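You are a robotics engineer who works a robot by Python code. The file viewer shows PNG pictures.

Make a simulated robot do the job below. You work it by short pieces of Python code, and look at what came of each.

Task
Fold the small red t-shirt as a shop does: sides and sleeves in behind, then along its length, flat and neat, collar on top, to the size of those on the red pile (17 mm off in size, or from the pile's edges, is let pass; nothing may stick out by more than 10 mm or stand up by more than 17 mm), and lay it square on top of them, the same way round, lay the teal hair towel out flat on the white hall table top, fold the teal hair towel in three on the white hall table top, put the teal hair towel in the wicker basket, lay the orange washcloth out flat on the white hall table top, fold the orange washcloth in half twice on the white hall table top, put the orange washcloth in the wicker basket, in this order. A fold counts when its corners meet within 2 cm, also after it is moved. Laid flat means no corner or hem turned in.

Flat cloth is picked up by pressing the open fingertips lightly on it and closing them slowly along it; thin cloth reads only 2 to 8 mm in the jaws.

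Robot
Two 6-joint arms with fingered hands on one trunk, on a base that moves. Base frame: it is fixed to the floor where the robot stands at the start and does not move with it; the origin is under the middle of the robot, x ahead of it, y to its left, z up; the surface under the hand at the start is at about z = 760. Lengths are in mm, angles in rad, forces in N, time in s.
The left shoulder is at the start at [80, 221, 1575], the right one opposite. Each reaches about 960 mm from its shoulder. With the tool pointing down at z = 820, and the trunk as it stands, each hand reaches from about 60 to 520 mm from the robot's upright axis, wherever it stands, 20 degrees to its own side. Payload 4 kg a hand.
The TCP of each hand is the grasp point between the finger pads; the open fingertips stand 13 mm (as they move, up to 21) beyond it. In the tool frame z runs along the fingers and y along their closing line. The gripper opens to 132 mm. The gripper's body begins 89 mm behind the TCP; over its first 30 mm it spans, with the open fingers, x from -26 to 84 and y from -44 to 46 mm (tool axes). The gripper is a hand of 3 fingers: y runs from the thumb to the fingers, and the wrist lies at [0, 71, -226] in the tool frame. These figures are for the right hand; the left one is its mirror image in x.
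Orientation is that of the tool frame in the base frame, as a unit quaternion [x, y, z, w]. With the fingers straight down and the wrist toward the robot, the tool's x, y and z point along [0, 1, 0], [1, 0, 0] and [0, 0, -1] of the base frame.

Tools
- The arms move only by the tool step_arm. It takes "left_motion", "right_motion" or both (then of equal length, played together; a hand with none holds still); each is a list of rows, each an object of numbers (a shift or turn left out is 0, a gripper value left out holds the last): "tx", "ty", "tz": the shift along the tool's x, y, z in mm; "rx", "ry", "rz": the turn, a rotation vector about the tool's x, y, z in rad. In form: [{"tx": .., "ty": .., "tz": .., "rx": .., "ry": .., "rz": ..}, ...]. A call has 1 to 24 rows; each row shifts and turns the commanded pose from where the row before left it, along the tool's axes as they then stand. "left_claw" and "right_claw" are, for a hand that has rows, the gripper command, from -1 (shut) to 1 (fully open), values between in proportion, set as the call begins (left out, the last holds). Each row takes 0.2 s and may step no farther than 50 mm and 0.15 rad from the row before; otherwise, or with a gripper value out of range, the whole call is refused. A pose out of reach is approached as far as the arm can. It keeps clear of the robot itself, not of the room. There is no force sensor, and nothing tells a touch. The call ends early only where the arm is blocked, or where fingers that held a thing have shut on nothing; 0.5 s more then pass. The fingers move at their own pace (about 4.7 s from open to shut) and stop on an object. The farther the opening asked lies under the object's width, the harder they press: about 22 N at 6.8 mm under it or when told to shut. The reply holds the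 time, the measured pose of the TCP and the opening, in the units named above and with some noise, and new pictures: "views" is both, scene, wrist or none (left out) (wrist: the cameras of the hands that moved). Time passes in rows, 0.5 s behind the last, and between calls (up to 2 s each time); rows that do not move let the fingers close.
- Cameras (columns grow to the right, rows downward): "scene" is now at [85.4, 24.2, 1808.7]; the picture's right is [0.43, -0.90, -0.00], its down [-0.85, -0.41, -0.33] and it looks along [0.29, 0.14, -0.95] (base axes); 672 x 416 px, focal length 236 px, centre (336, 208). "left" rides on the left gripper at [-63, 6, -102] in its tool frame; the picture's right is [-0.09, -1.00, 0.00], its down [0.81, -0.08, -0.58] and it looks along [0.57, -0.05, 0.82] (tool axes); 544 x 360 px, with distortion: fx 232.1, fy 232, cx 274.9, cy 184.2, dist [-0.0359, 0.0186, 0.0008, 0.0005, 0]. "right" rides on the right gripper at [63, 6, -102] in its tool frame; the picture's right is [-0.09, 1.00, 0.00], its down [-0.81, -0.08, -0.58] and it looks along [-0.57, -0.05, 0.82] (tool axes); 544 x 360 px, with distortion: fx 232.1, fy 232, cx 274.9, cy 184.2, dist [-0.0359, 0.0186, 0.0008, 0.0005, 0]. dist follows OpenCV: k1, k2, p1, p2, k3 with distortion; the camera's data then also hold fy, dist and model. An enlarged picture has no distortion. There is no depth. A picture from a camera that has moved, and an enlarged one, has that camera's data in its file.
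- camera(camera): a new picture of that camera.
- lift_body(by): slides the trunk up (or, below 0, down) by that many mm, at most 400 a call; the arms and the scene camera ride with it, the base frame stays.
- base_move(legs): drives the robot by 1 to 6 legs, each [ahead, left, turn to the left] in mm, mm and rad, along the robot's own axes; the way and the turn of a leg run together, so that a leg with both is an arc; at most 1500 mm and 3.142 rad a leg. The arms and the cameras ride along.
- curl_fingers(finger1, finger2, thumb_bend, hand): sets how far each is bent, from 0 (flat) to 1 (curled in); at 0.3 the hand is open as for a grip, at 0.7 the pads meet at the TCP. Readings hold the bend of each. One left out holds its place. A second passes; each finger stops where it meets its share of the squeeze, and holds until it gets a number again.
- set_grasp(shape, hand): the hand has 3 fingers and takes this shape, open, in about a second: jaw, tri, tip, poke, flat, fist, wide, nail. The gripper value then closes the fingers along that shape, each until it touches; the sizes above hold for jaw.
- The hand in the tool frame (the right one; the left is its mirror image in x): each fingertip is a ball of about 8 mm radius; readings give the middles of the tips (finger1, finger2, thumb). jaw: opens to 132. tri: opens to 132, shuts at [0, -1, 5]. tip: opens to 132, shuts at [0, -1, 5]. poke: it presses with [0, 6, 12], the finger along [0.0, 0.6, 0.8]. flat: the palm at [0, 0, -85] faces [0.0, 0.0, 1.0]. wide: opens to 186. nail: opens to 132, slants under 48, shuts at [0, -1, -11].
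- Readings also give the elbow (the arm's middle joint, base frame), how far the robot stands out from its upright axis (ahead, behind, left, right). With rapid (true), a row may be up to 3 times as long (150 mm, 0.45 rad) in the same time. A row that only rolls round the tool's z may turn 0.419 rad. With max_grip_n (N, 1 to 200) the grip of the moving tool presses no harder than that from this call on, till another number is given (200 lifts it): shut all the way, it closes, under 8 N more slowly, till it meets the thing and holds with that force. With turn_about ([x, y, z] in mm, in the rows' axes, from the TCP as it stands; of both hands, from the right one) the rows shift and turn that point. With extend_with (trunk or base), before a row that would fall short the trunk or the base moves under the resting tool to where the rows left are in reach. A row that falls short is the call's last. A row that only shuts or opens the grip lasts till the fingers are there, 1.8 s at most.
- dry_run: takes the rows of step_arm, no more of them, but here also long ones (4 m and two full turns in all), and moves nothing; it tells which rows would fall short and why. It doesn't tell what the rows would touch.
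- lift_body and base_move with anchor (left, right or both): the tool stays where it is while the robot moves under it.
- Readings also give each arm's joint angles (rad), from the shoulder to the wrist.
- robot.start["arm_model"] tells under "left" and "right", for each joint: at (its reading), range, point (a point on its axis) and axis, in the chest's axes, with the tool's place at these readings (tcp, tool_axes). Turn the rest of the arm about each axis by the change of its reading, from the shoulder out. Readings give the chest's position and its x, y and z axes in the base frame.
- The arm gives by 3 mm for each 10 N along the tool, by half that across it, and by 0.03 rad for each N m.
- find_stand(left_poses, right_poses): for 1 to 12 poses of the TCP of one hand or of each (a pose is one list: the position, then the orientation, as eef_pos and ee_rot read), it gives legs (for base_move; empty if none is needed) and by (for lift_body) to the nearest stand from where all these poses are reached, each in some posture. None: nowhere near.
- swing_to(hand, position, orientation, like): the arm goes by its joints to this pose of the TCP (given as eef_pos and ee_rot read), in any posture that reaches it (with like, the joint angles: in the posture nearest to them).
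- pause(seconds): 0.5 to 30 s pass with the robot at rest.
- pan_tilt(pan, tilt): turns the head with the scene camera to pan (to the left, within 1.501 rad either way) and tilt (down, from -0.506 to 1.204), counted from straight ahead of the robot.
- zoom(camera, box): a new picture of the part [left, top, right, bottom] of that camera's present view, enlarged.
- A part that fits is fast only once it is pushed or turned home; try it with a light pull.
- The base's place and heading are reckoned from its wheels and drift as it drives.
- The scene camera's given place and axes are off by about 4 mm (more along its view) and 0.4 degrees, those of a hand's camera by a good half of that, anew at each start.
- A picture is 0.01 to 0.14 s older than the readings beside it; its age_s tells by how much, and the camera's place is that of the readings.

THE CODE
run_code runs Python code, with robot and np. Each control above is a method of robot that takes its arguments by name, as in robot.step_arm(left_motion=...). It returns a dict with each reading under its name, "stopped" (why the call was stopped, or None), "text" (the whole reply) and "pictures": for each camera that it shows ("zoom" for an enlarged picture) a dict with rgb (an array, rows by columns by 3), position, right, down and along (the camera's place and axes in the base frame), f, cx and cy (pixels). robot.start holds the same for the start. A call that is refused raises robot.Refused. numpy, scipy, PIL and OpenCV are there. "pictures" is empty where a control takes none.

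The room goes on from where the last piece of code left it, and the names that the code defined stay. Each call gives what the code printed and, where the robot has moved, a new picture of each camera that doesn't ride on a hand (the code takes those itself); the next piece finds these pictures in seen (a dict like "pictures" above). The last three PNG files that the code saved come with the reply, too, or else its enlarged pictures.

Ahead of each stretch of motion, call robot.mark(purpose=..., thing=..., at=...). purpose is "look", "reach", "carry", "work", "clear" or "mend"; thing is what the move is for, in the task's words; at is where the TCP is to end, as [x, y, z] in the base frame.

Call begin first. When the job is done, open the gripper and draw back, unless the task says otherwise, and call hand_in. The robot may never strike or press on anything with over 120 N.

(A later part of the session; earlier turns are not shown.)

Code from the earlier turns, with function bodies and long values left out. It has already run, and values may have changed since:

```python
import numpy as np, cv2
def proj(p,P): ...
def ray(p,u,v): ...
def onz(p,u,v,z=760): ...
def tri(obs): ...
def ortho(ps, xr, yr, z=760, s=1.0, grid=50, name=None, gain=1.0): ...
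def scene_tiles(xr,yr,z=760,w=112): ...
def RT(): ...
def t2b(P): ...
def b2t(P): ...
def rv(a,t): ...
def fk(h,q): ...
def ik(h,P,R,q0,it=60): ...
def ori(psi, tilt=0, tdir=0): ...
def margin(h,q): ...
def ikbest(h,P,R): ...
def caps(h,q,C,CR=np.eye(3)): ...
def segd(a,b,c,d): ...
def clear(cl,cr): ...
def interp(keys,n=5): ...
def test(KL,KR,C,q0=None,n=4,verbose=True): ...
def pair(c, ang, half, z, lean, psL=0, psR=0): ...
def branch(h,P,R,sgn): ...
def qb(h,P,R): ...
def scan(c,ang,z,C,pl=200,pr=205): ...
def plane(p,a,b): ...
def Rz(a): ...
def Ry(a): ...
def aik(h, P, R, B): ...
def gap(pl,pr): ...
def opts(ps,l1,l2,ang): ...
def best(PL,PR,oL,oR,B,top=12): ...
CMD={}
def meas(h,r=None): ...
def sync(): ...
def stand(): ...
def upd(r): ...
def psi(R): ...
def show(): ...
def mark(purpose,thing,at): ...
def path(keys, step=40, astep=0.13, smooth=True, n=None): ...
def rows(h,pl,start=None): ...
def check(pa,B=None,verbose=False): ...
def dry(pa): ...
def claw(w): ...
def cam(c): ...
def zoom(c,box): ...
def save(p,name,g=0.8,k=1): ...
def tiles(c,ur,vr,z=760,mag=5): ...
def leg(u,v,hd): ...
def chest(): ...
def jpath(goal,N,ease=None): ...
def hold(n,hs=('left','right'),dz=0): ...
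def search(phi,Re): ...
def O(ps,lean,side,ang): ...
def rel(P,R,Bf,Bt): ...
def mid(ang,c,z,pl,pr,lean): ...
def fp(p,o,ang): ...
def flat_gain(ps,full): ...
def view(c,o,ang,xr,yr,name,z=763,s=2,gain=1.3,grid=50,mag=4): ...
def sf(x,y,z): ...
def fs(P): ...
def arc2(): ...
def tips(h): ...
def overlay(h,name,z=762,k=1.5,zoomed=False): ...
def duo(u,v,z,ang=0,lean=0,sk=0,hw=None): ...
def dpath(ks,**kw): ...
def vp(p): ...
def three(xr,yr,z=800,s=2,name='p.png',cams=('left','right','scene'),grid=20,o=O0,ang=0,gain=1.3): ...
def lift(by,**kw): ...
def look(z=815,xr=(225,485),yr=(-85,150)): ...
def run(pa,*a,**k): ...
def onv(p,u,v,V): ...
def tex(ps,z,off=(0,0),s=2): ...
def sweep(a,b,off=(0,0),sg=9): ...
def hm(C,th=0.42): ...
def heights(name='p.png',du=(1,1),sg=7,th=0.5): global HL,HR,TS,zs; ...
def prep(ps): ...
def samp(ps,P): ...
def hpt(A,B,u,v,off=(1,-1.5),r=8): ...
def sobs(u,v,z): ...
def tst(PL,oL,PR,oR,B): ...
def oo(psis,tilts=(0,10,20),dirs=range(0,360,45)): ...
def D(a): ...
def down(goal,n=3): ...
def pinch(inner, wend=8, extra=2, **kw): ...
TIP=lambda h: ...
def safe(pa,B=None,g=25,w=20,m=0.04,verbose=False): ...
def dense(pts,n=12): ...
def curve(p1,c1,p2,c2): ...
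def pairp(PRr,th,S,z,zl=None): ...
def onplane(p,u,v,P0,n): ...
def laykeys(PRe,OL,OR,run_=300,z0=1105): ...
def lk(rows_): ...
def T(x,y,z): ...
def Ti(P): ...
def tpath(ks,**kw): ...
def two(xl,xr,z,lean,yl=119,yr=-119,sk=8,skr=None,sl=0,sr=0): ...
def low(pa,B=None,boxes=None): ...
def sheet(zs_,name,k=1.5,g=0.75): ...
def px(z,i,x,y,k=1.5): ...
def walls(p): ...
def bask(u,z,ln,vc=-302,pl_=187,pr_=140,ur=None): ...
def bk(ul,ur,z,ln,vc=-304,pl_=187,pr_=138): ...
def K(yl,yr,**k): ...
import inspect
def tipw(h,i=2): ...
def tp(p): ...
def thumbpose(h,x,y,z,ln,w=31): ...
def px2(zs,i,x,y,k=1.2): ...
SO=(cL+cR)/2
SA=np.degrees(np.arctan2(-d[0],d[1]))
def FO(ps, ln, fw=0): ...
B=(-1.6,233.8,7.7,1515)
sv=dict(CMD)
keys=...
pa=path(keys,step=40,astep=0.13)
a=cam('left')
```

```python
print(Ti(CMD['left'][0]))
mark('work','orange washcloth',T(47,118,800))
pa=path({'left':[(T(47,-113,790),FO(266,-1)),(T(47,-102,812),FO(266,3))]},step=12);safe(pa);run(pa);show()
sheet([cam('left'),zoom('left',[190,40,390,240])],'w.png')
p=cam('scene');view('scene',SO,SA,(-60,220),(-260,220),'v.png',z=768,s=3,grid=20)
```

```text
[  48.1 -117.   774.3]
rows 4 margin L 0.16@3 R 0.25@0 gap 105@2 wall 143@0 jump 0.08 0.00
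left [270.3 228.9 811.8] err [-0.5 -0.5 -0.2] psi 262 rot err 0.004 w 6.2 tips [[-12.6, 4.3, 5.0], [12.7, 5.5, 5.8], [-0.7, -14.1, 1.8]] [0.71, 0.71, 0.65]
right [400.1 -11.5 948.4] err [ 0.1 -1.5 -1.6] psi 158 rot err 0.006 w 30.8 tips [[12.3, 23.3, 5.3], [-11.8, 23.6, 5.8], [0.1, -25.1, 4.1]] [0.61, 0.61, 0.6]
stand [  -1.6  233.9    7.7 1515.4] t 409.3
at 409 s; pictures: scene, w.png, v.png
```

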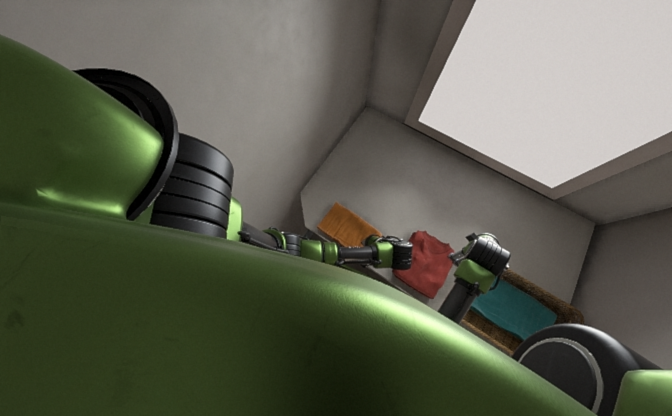

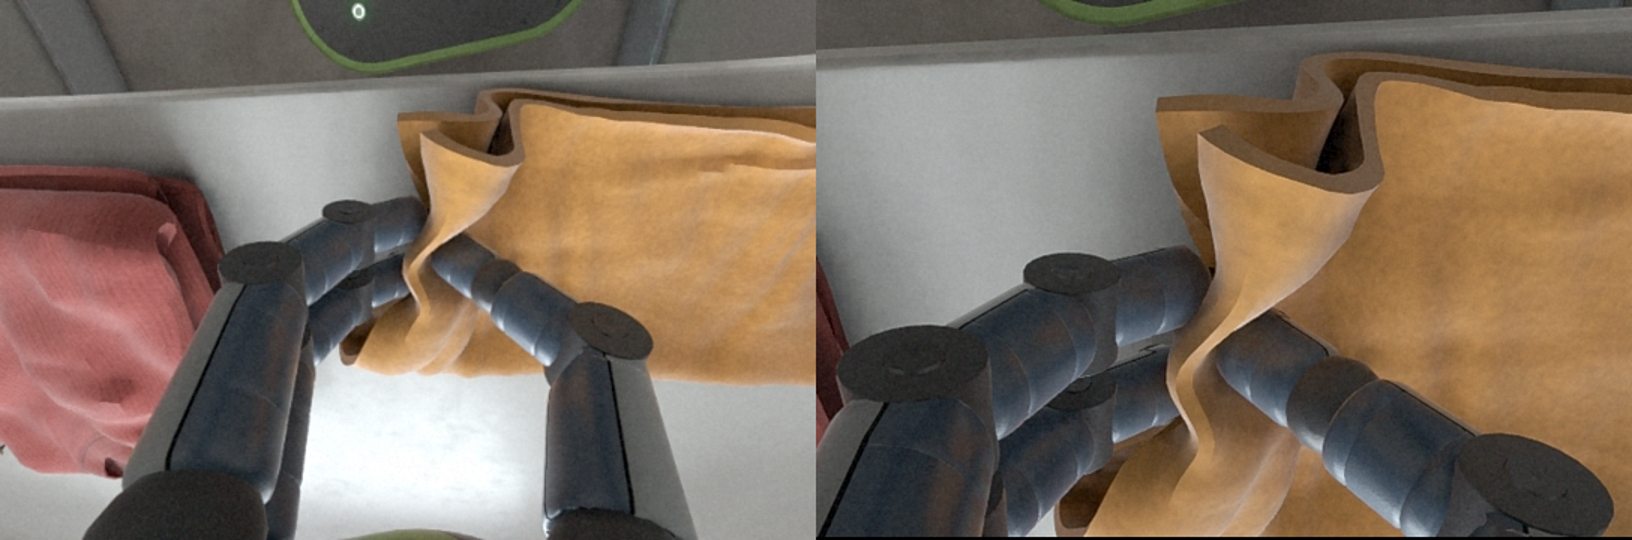

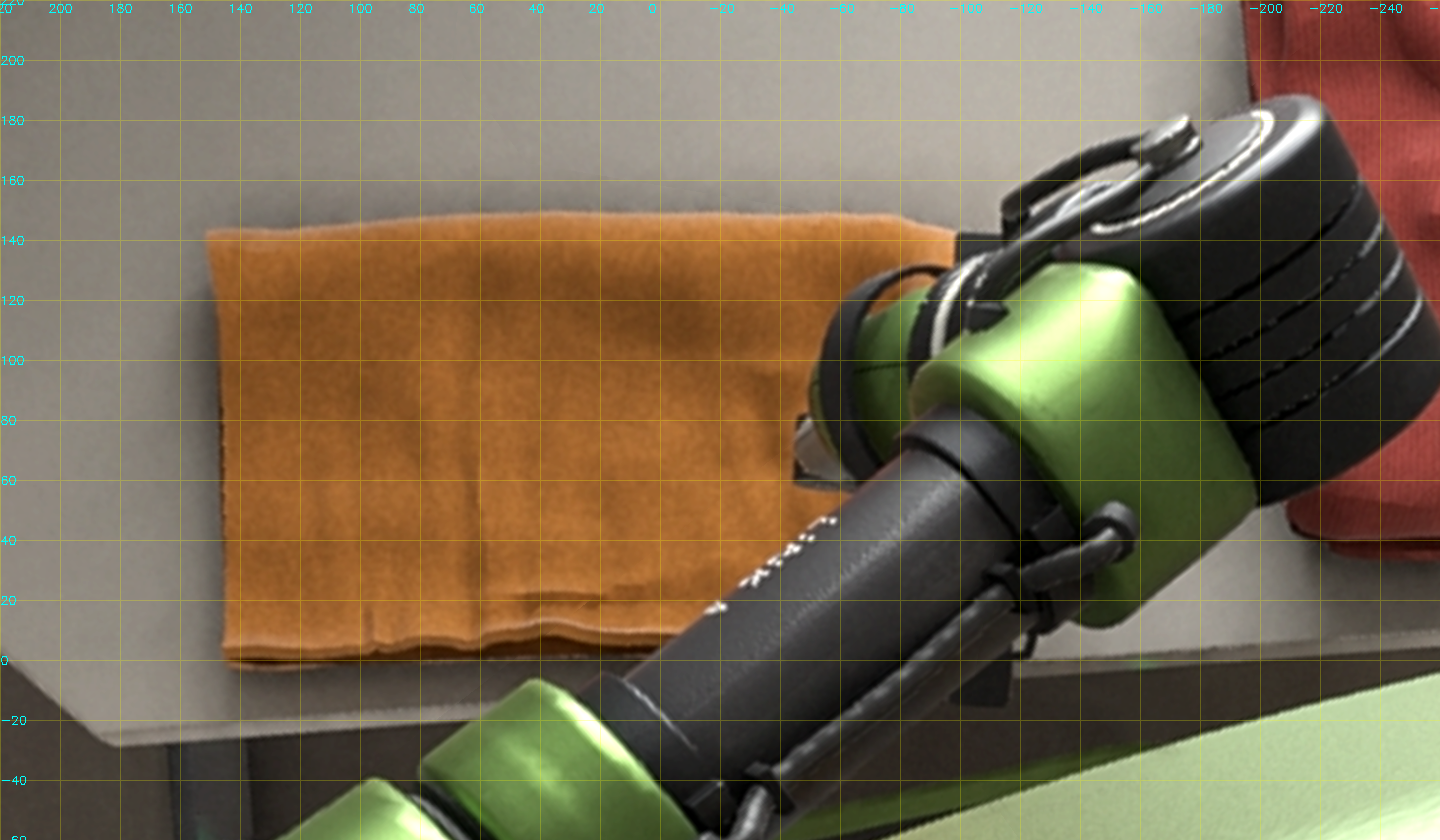

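```python
pa=path({'left':[(T(47,-62,855),FO(266,12)),(T(47,-2,880),FO(267,22)),(T(47,52,866),FO(268,32)),(T(47,88,834),FO(269,39))]},step=20);safe(pa);low(pa);run(pa);show()
sheet([cam('left'),zoom('left',[130,20,410,300])],'w.png')
p=cam('scene');view('scene',SO,SA,(-60,220),(-160,260),'v.png',z=775,s=3,grid=20)
save(cam('right'),'r.png',0.8,2)
```

```text
rows 12 margin L 0.16@0 R 0.25@0 gap 113@0 wall 89@5 jump 0.13 0.00
clear of table, pile, basket [101, 111, 327]
left [284.5 418.2 833.4] err [-0.2 -0.6 -0.6] psi 264 rot err 0.006 w 5.9 tips [[-12.3, 5.1, 4.9], [11.8, 5.2, 6.5], [0.0, -12.5, 2.2]] [0.71, 0.71, 0.65]
right [400.1 -11.1 948.5] err [ 0.1 -1.1 -1.5] psi 158 rot err 0.006 w 30.8 tips [[12.3, 23.3, 5.3], [-11.8, 23.6, 5.8], [0.1, -25.1, 4.1]] [0.61, 0.61, 0.6]
stand [  -1.6  233.8    7.7 1515.4] t 412.3
at 412 s; pictures: scene, w.png, v.png, r.png
```

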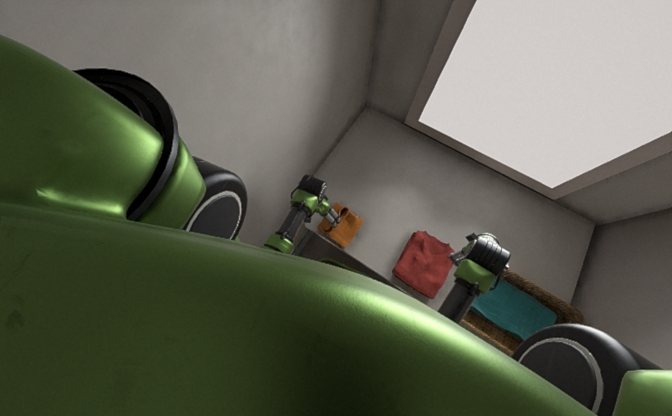

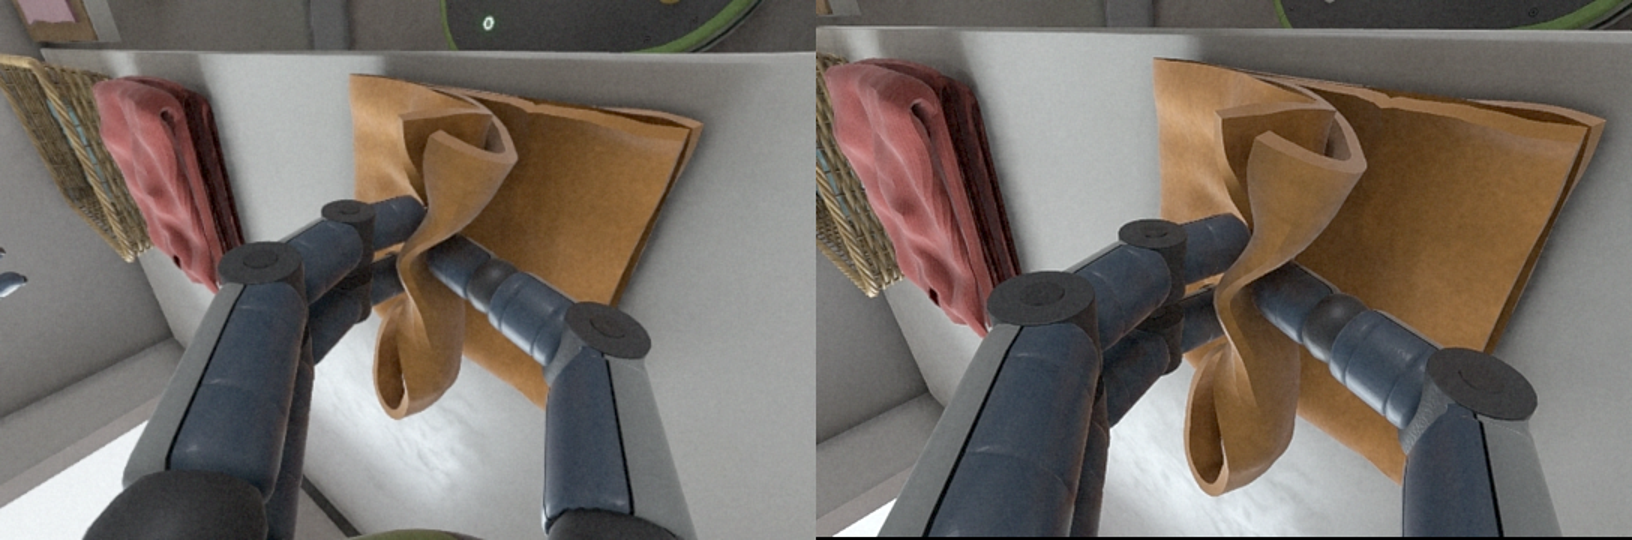

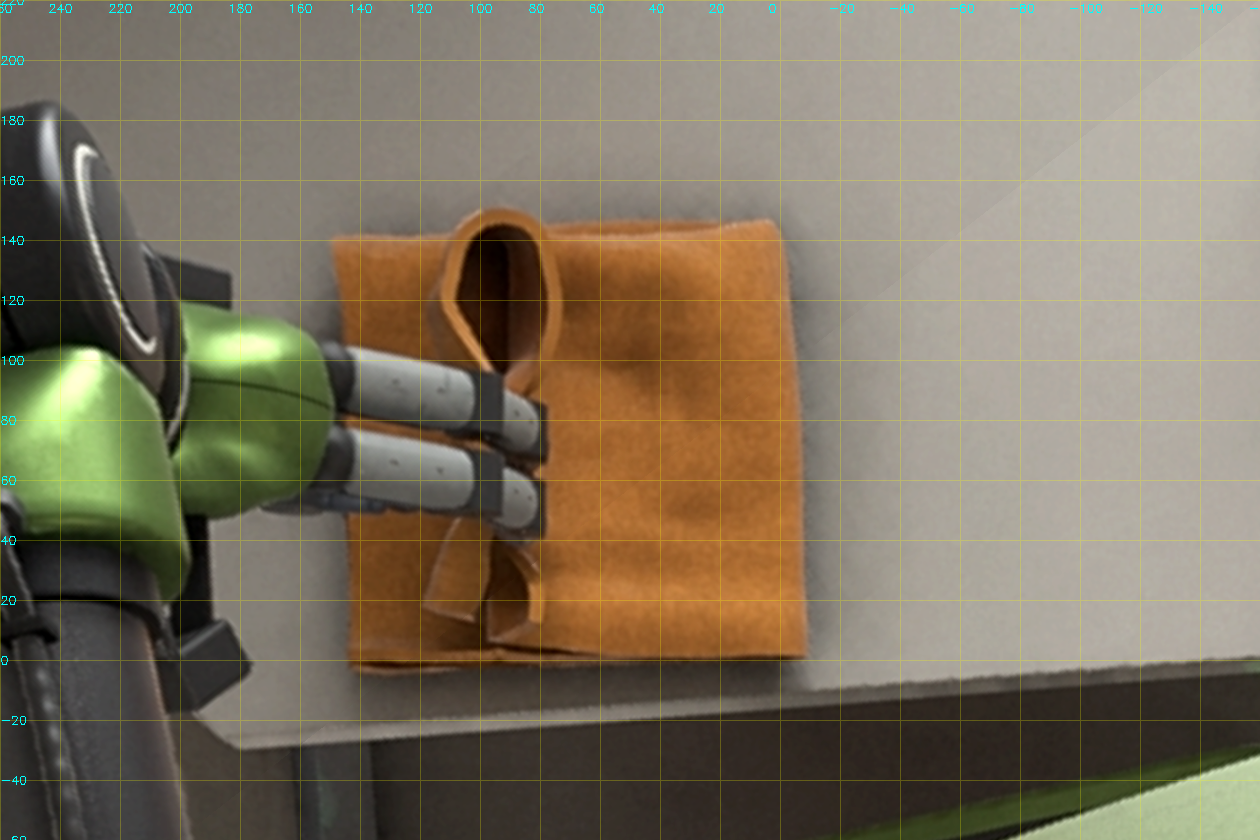

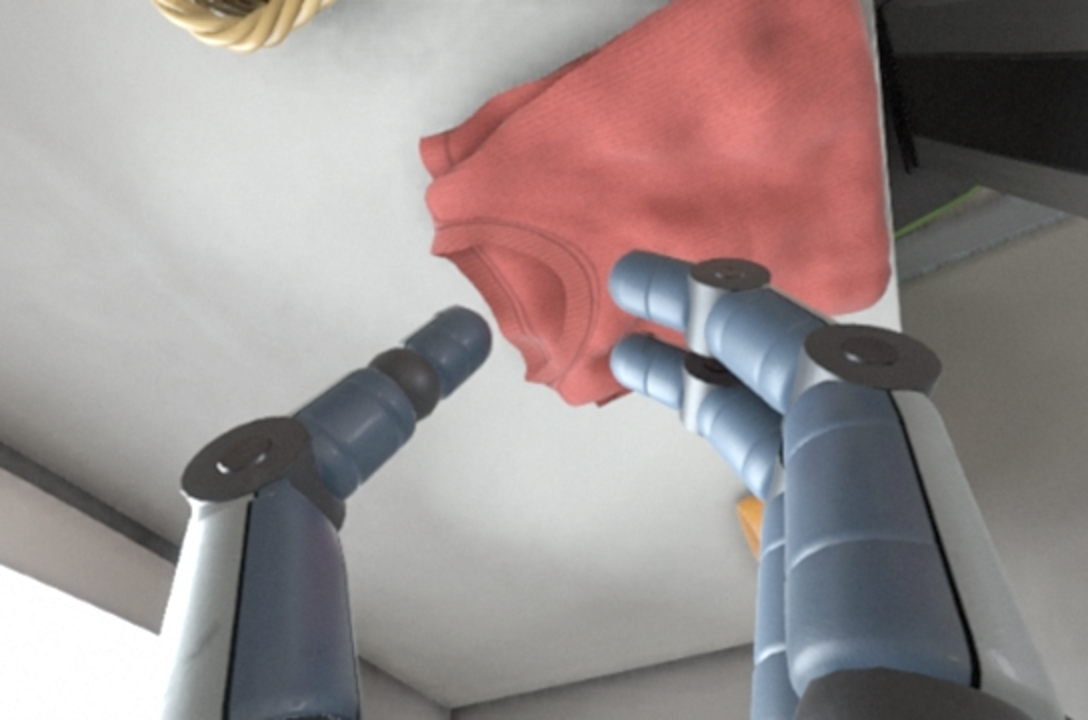

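```python
pa=path({'left':[(T(47,108,818),FO(269,43)),(T(47,124,803),FO(270,45))]},step=12);safe(pa);low(pa);run(pa);show()
sheet([cam('left'),zoom('left',[130,20,410,300])],'w.png')
p=cam('scene');view('scene',SO,SA,(-60,220),(-60,260),'v.png',z=785,s=3,grid=20)
```

```text
rows 4 margin L 0.64@0 R 0.25@0 gap 277@2 wall 46@3 jump 0.07 0.00
clear of table, pile, basket [64, 323, 566]
left [287.5 454.6 802.6] err [ 0.2 -0.2 -0.4] psi 266 rot err 0.004 w 5.9 tips [[-12.3, 5.1, 4.9], [11.8, 6.1, 6.0], [0.0, -12.5, 2.2]] [0.71, 0.71, 0.65]
right [400.2 -10.9 948.4] err [ 0.2 -0.9 -1.6] psi 158 rot err 0.006 w 30.8 tips [[12.3, 23.3, 5.3], [-11.8, 23.6, 5.8], [0.1, -25.1, 4.1]] [0.61, 0.61, 0.6]
stand [  -1.6  233.8    7.7 1515.4] t 413.7
at 414 s; pictures: scene, w.png, v.png
```

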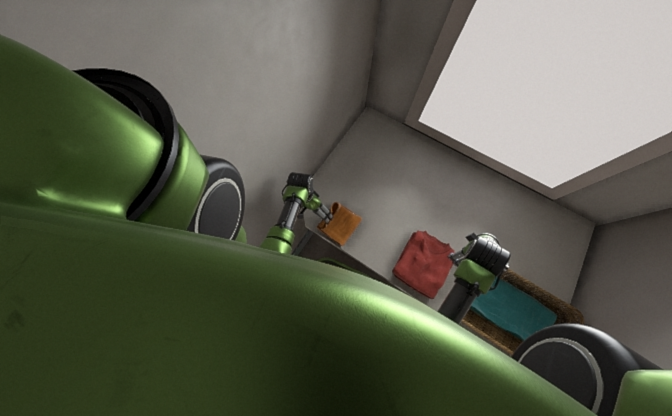

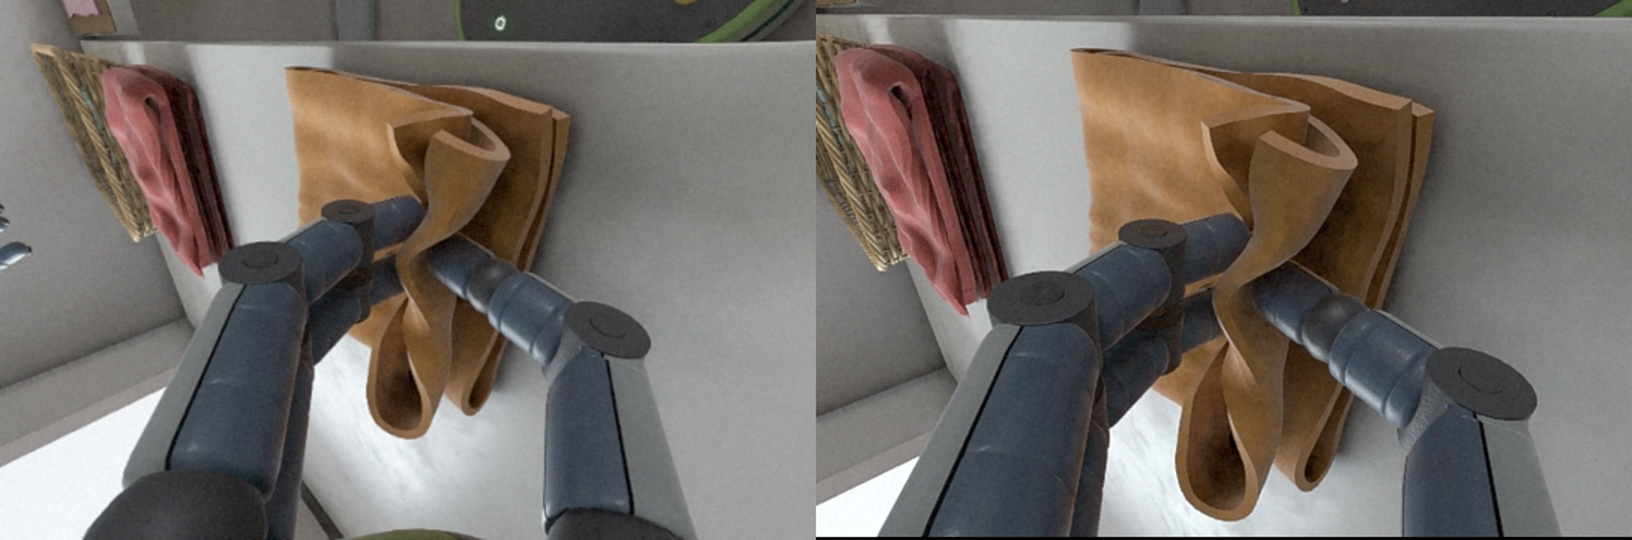

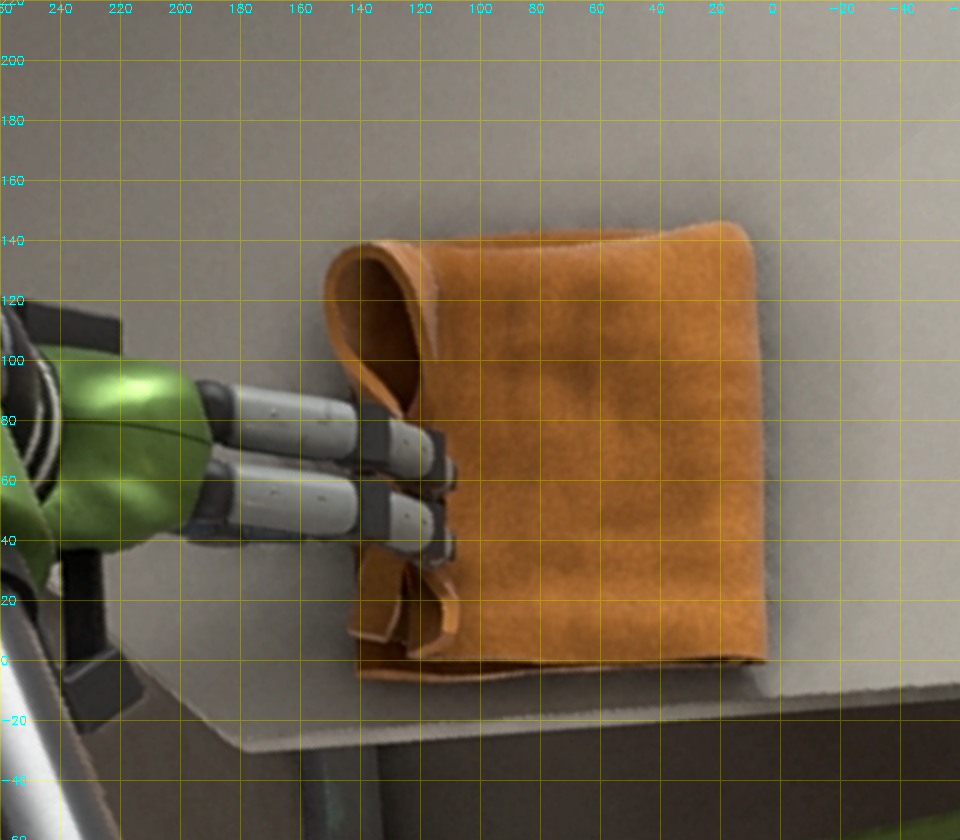

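```python
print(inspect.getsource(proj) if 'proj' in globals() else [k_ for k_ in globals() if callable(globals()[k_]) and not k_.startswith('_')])
zl=zoom('left',[230,40,400,150]);zs=zoom('scene',[300,205,360,255])
sheet([zl,zs],'w.png',k=1.5);print(zl['rgb'].shape,zs['rgb'].shape)
```

```text
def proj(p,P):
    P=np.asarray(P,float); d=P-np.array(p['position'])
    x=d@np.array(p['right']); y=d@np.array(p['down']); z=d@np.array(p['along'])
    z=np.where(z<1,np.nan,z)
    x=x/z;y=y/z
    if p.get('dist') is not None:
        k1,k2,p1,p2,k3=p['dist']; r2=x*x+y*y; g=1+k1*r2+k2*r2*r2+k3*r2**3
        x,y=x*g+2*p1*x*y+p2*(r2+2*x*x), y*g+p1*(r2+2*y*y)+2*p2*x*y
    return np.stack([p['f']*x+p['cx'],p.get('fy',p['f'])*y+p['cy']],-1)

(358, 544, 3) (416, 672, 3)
at 414 s; pictures: none, as the robot has not moved
```

View w.png

```text
The path w.png is not an absolute path, it should start with `/`. Maybe you meant /w.png?
```

```python
zl=zoom('left',[230,40,400,150]);save(zl,'a.png',0.75,2)
zs=zoom('scene',[305,205,365,250]);save(zs,'b.png',0.75,2)
```

```text
at 414 s; pictures: a.png, b.png
```

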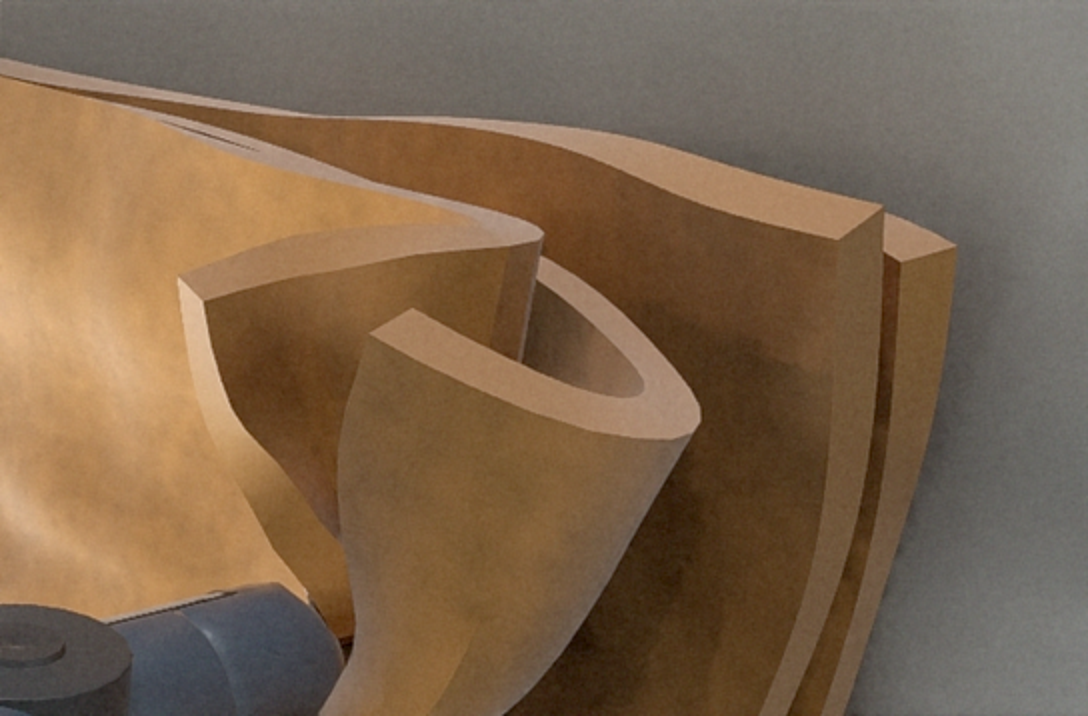

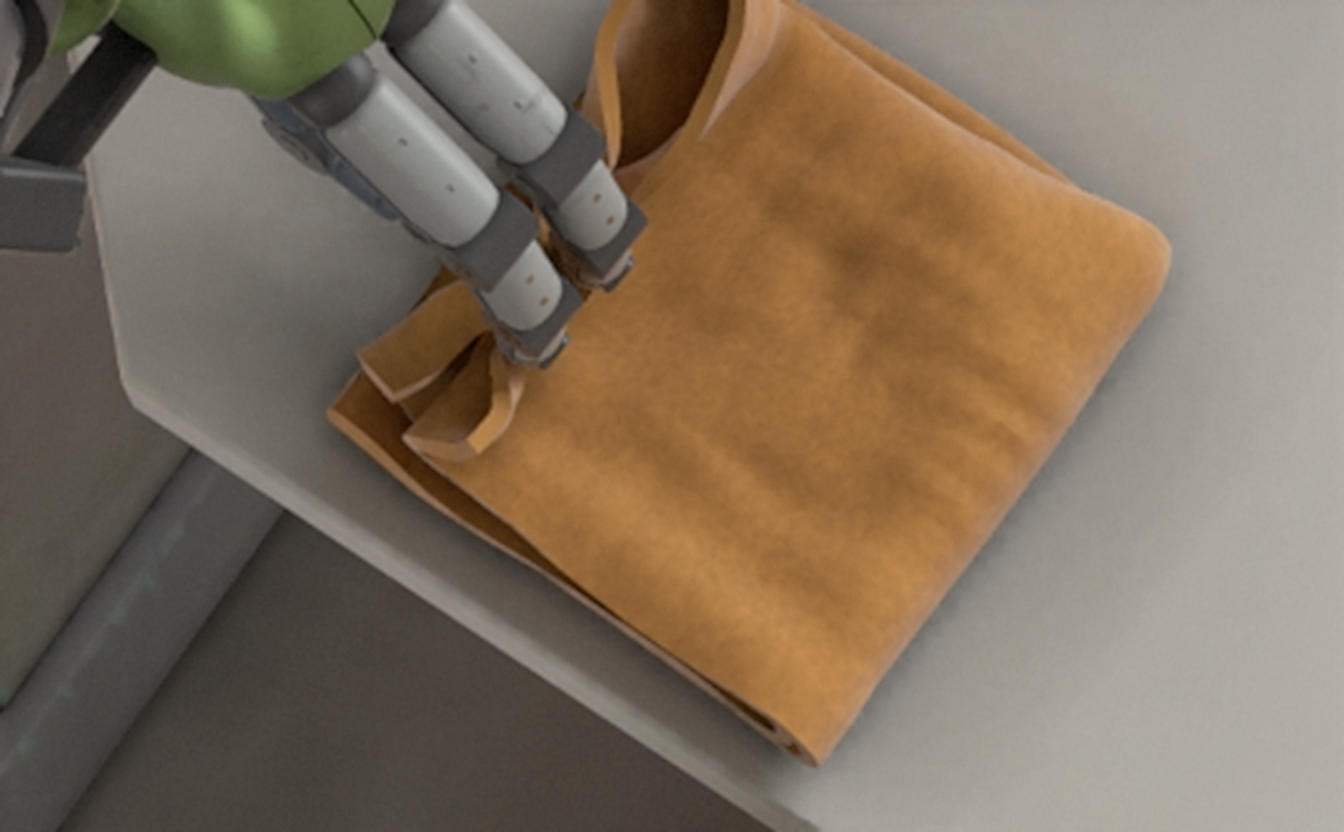

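```python
for nm,a_,b_ in [('NRtip',(190,290),(473,450)),('NRbend',(535,232),(407,438)),('FRtip',(392,322),(393,398)),('FRbend',(680,415),(360,355)),('FL',(860,222),(333,412))]:
    X,e=tri([(zl,a_[0]/2,a_[1]/2),(zs,b_[0]/2,b_[1]/2)]);print(nm,Ti(X),np.round(e,1))
print(Ti(onz(zs,818/2,765/2,778)))
```

```text
NRtip [  6.8 106.3 799.9] [0.5 0.5]
NRbend [  1.7 123.2 781.9] [0.5 0.5]
FRtip [  4.5 127.4 801.7] [0.2 0.2]
FRbend [  8.9 142.3 789.1] [0.6 0.6]
FL [ -2.2 142.7 771.7] [0.2 0.2]
[  0.9   4.7 778. ]
at 414 s; pictures: none, as the robot has not moved
```

```python
pa0=path({'left':[(T(43,114,803),FO(270,44))]},n=2)
P,R=pa0['left'][-1];f0=P+R@np.array([0,5.5,5.5])
pl=list(pa0['left']);N=7
pl2=[]
for i in range(1,N+1):
    f=i/N;w=min(34,4+5.6*i-2);ln=44-26*min(1,f*1.15);R=FO(270,ln)
    ft=f0+T(0,3*f,0)-T(0,0,0)+[0,0,9*min(1,f*1.15)]
    P=ft-R@np.array([0,(w+16)/2-3*(1-f),5.2]);pl2.append((P,R))
    th=P+R@np.array([0,-(w+16)/2-3*(1-f),3.5]);print(Ti(P),'finger',Ti(ft),'thumb',Ti(th))
safe({'left':pl+pl2});low({'left':pl+pl2})
```

```text
[ 43.  117.1 802.4] finger [ 43.  106.7 804.3] thumb [ 43.  125.9 790.6]
[ 43.  120.2 802.8] finger [ 43.  107.1 805.8] thumb [ 43.  131.9 790.3]
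[ 43.  123.6 803.6] finger [ 43.  107.5 807.3] thumb [ 43.  138.2 790.7]
[ 43.  127.2 804.9] finger [ 43.  107.9 808.8] thumb [ 43.  144.7 792. ]
[ 43.  130.8 806.5] finger [ 43.  108.4 810.3] thumb [ 43.  151.5 794.1]
[ 43.  133.8 808.9] finger [ 43.  108.8 811.7] thumb [ 43.  156.8 797.6]
[ 43.  134.6 809.1] finger [ 43.  109.2 811.9] thumb [ 43.  157.3 798. ]
rows 9 margin L 0.66@8 R 0.25@0 gap 277@1 wall 53@0 jump 0.08 0.00
clear of table, pile, basket [65, 331, 569]
at 414 s; pictures: none, as the robot has not moved
```

```python
run({'left':pl})
mark('clear','orange washcloth',pl2[-1][0])
run({'left':pl2},L=34);show()
zl=zoom('left',[130,20,410,300]);zs=zoom('scene',[305,195,365,250])
sheet([cam('left'),zl],'w.png')
p=cam('scene');view('scene',SO,SA,(-60,220),(-60,260),'v.png',z=785,s=3,grid=20)
```

```text
left [284.2 464.9 808.3] err [ 0.1 -0.8 -0.8] psi 266 rot err 0.003 w 35.0 tips [[-13.0, 25.2, 5.3], [12.4, 24.9, 5.6], [-0.2, -26.6, 3.8]] [0.6, 0.6, 0.59]
right [399.9 -11.1 948.5] err [-0.1 -1.1 -1.5] psi 158 rot err 0.006 w 30.8 tips [[12.3, 23.3, 5.3], [-11.8, 23.6, 5.8], [0.1, -25.1, 4.1]] [0.61, 0.61, 0.6]
stand [  -1.6  233.8    7.7 1515.4] t 416.2
at 416 s; pictures: scene, w.png, v.png
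```

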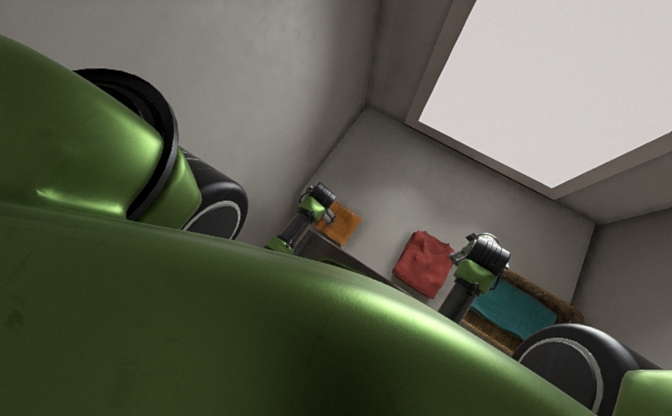

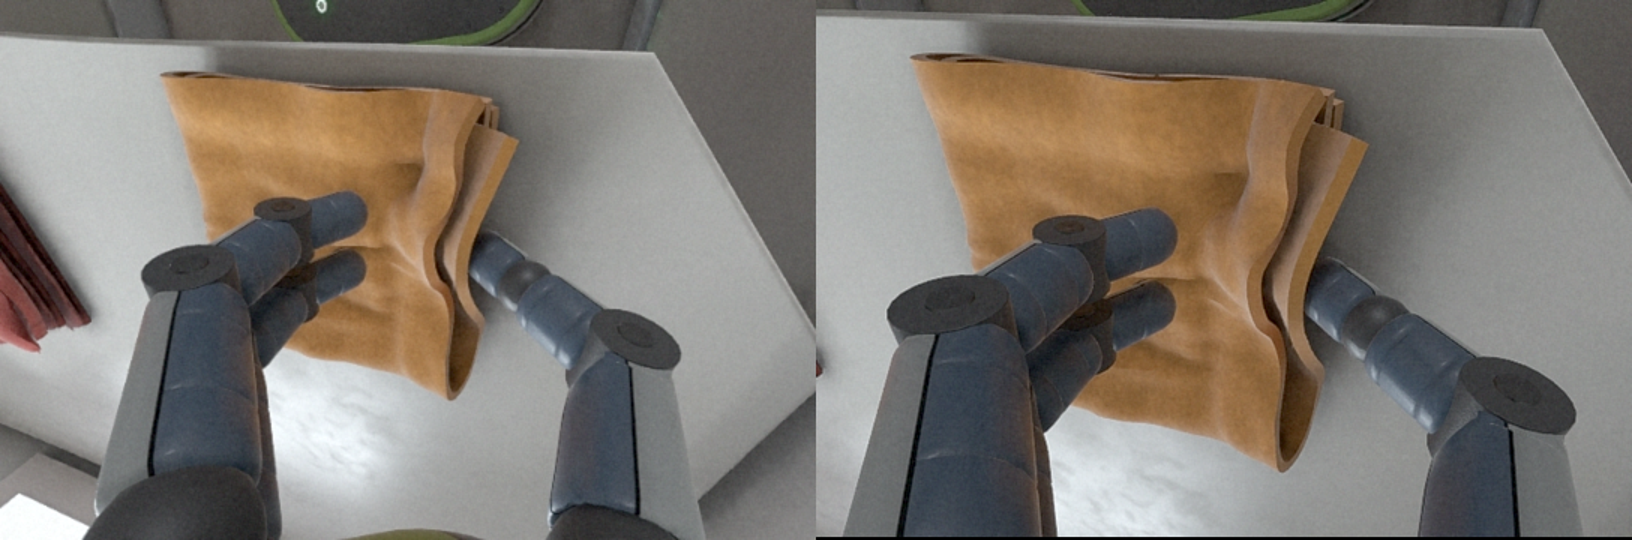

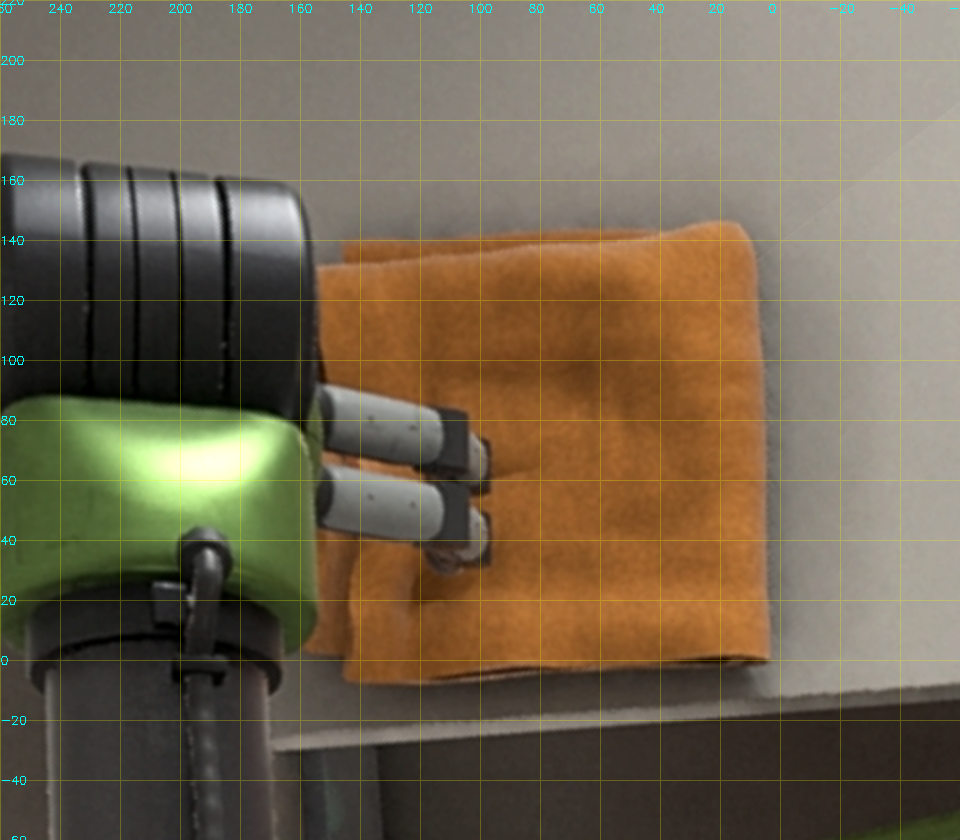

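```python
pa=path({'left':[(T(43,150,812),FO(270,20)),(T(43,170,826),FO(270,18)),(T(43,185,850),FO(268,14))]},step=16);safe(pa);low(pa)
mark('clear','orange washcloth',pa['left'][-1][0]);run(pa);show()
sheet([cam('left'),zoom('left',[130,40,330,240])],'w.png')
p=cam('scene');view('scene',SO,SA,(-60,220),(-60,260),'v.png',z=785,s=3,grid=20)
```

```text
rows 5 margin L 0.64@4 R 0.25@0 gap 283@3 wall 69@4 jump 0.04 0.00
clear of table, pile, basket [92, 347, 589]
left [287.6 515.  849.4] err [-0.1 -0.9 -0.6] psi 264 rot err 0.003 w 35.0 tips [[-13.0, 25.2, 5.3], [12.4, 24.9, 5.6], [-0.2, -26.6, 3.8]] [0.6, 0.6, 0.59]
right [399.9 -11.2 948.6] err [-0.1 -1.2 -1.4] psi 158 rot err 0.006 w 30.8 tips [[12.3, 23.3, 5.3], [-11.8, 23.6, 5.8], [0.1, -25.1, 4.1]] [0.61, 0.61, 0.6]
stand [  -1.6  233.8    7.7 1515.4] t 417.8
at 418 s; pictures: scene, w.png, v.png
```

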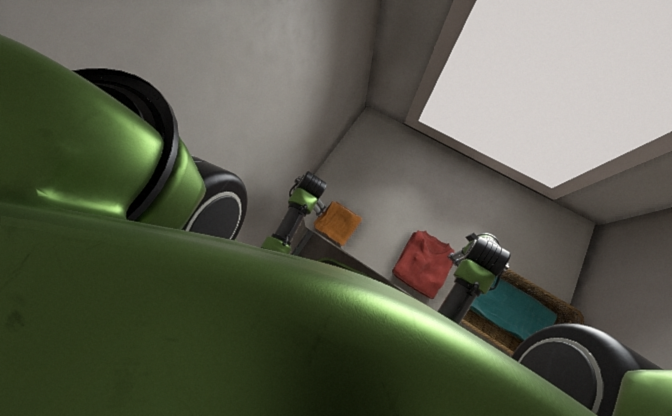

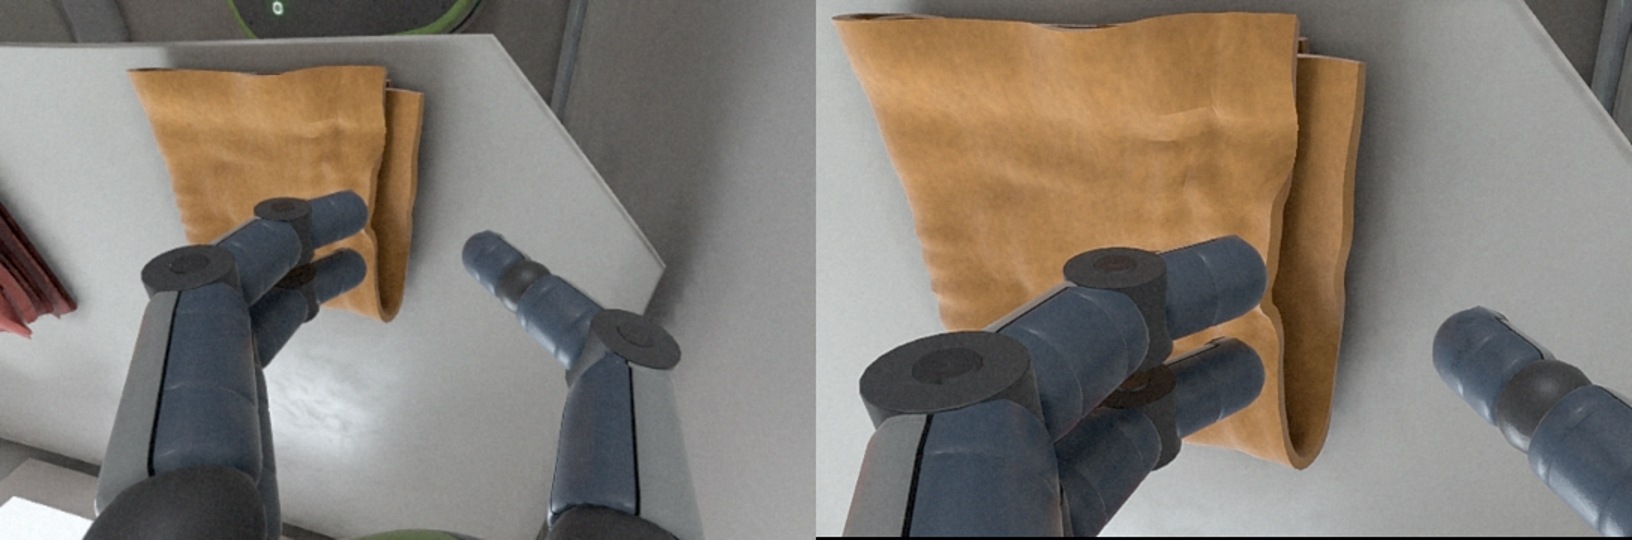

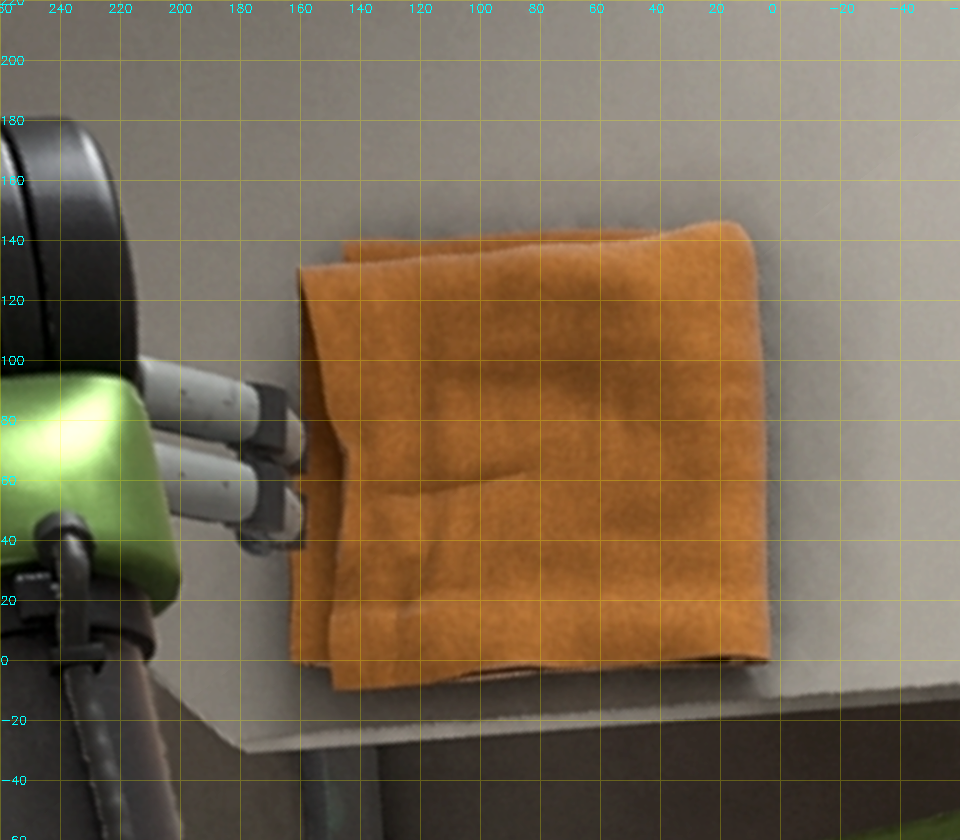

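```python
zl=zoom('left',[215,25,305,85]);save(zl,'a.png',0.7,2)
zs=zoom('scene',[305,195,365,250]);save(zs,'b.png',0.7,2)
zl2=zoom('left',[70,25,200,85]);save(zl2,'c.png',0.7,2)
```

```text
at 418 s; pictures: a.png, b.png, c.png
```

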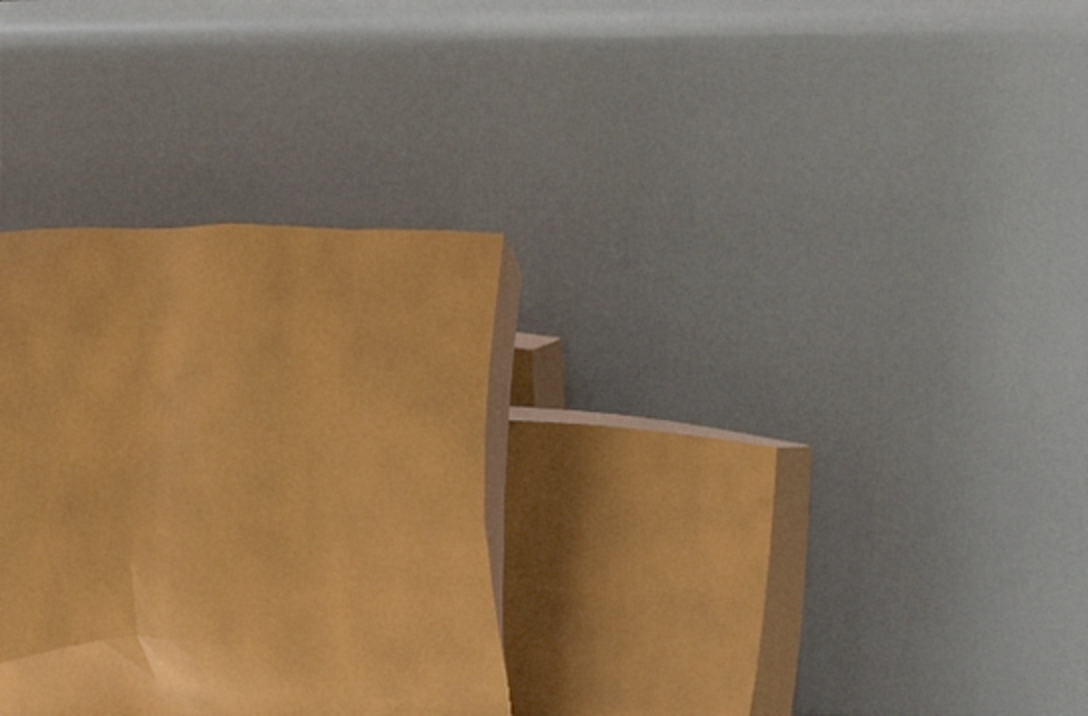

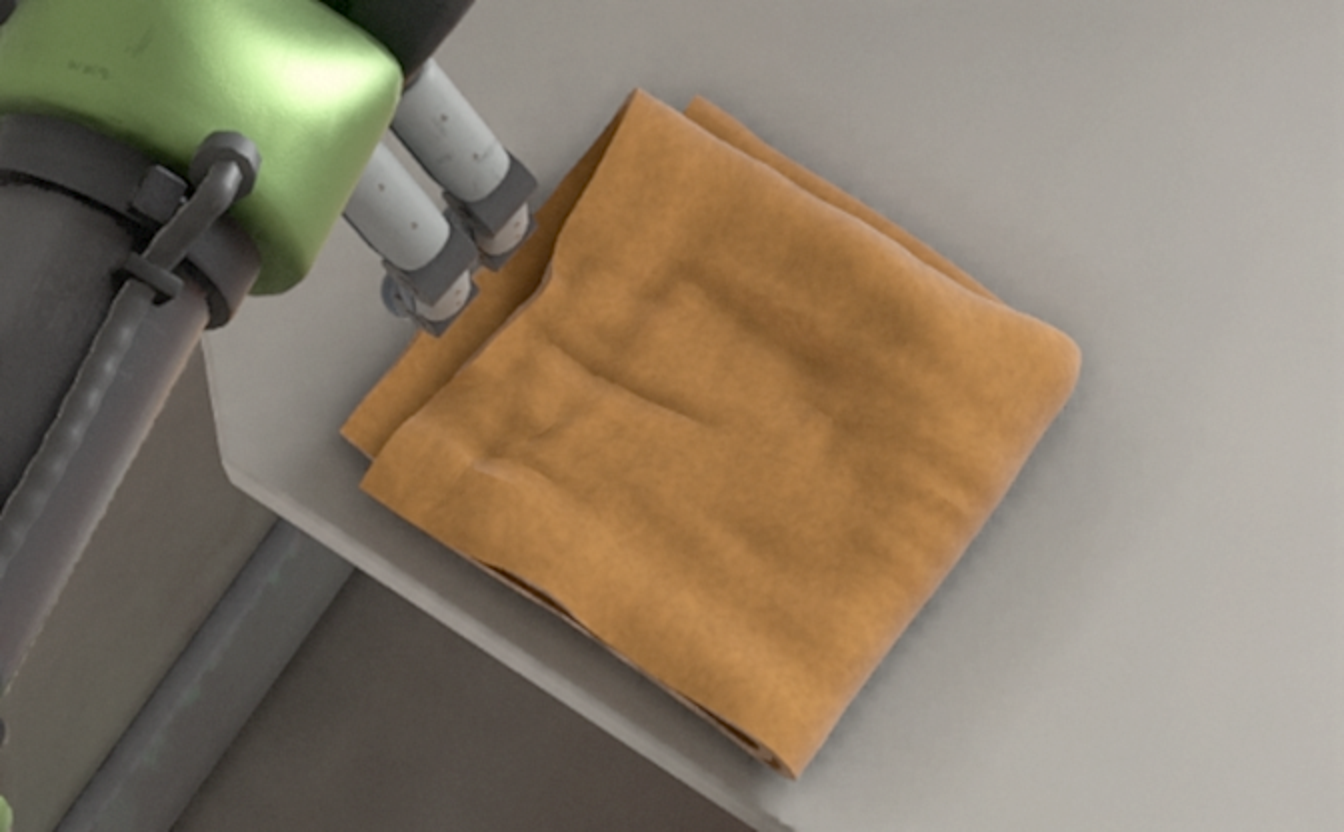

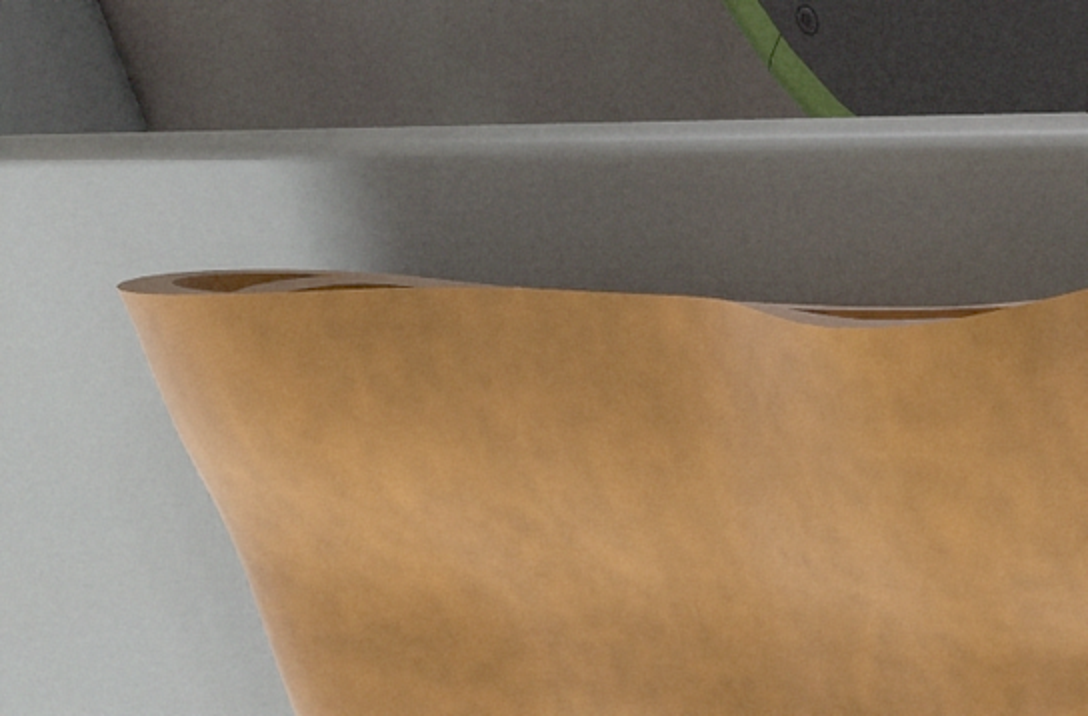

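```python
for nm,a_,b_ in [('NR',(504,236),(361,487)),('FR',(778,448),(341,432))]:
    X,e=tri([(zl,a_[0]/2,a_[1]/2),(zs,b_[0]/2,b_[1]/2)]);print(nm,Ti(X),np.round(e,1))
for z in(765,770,774):print('low',z,Ti(onz(zl,533/2,350/2,z)))
X,e=tri([(zl2,118/2,288/2),(zs,795/2,778/2)]);print('loop',Ti(X),e)
pl_=cam('left');X,e=tri([(pl_,388/1.5,322/1.5),(zs,637/2,89/2)]);print('tube end',Ti(X),e)
for z in(770,776):print('low tube',Ti(onz(zs,698/2,97/2,z)))
```

```text
NR [ -8.4 149.7 775.1] [0.1 0.1]
FR [  1.5 165.5 770.1] [0.2 0.2]
low 765 [ -1.8 148.4 765. ]
low 770 [ -2.3 150.  770. ]
low 774 [ -2.7 151.2 774. ]
loop [  1.8   3.9 776.5] [np.float64(0.6523451208802268), np.float64(0.6523451208802492)]
tube end [128.4 158.4 792.6] [np.float64(0.5475420046672493), np.float64(0.5475420046673849)]
low tube [143.6 147.9 770. ]
low tube [141.8 146.5 776. ]
at 418 s; pictures: none, as the robot has not moved
```

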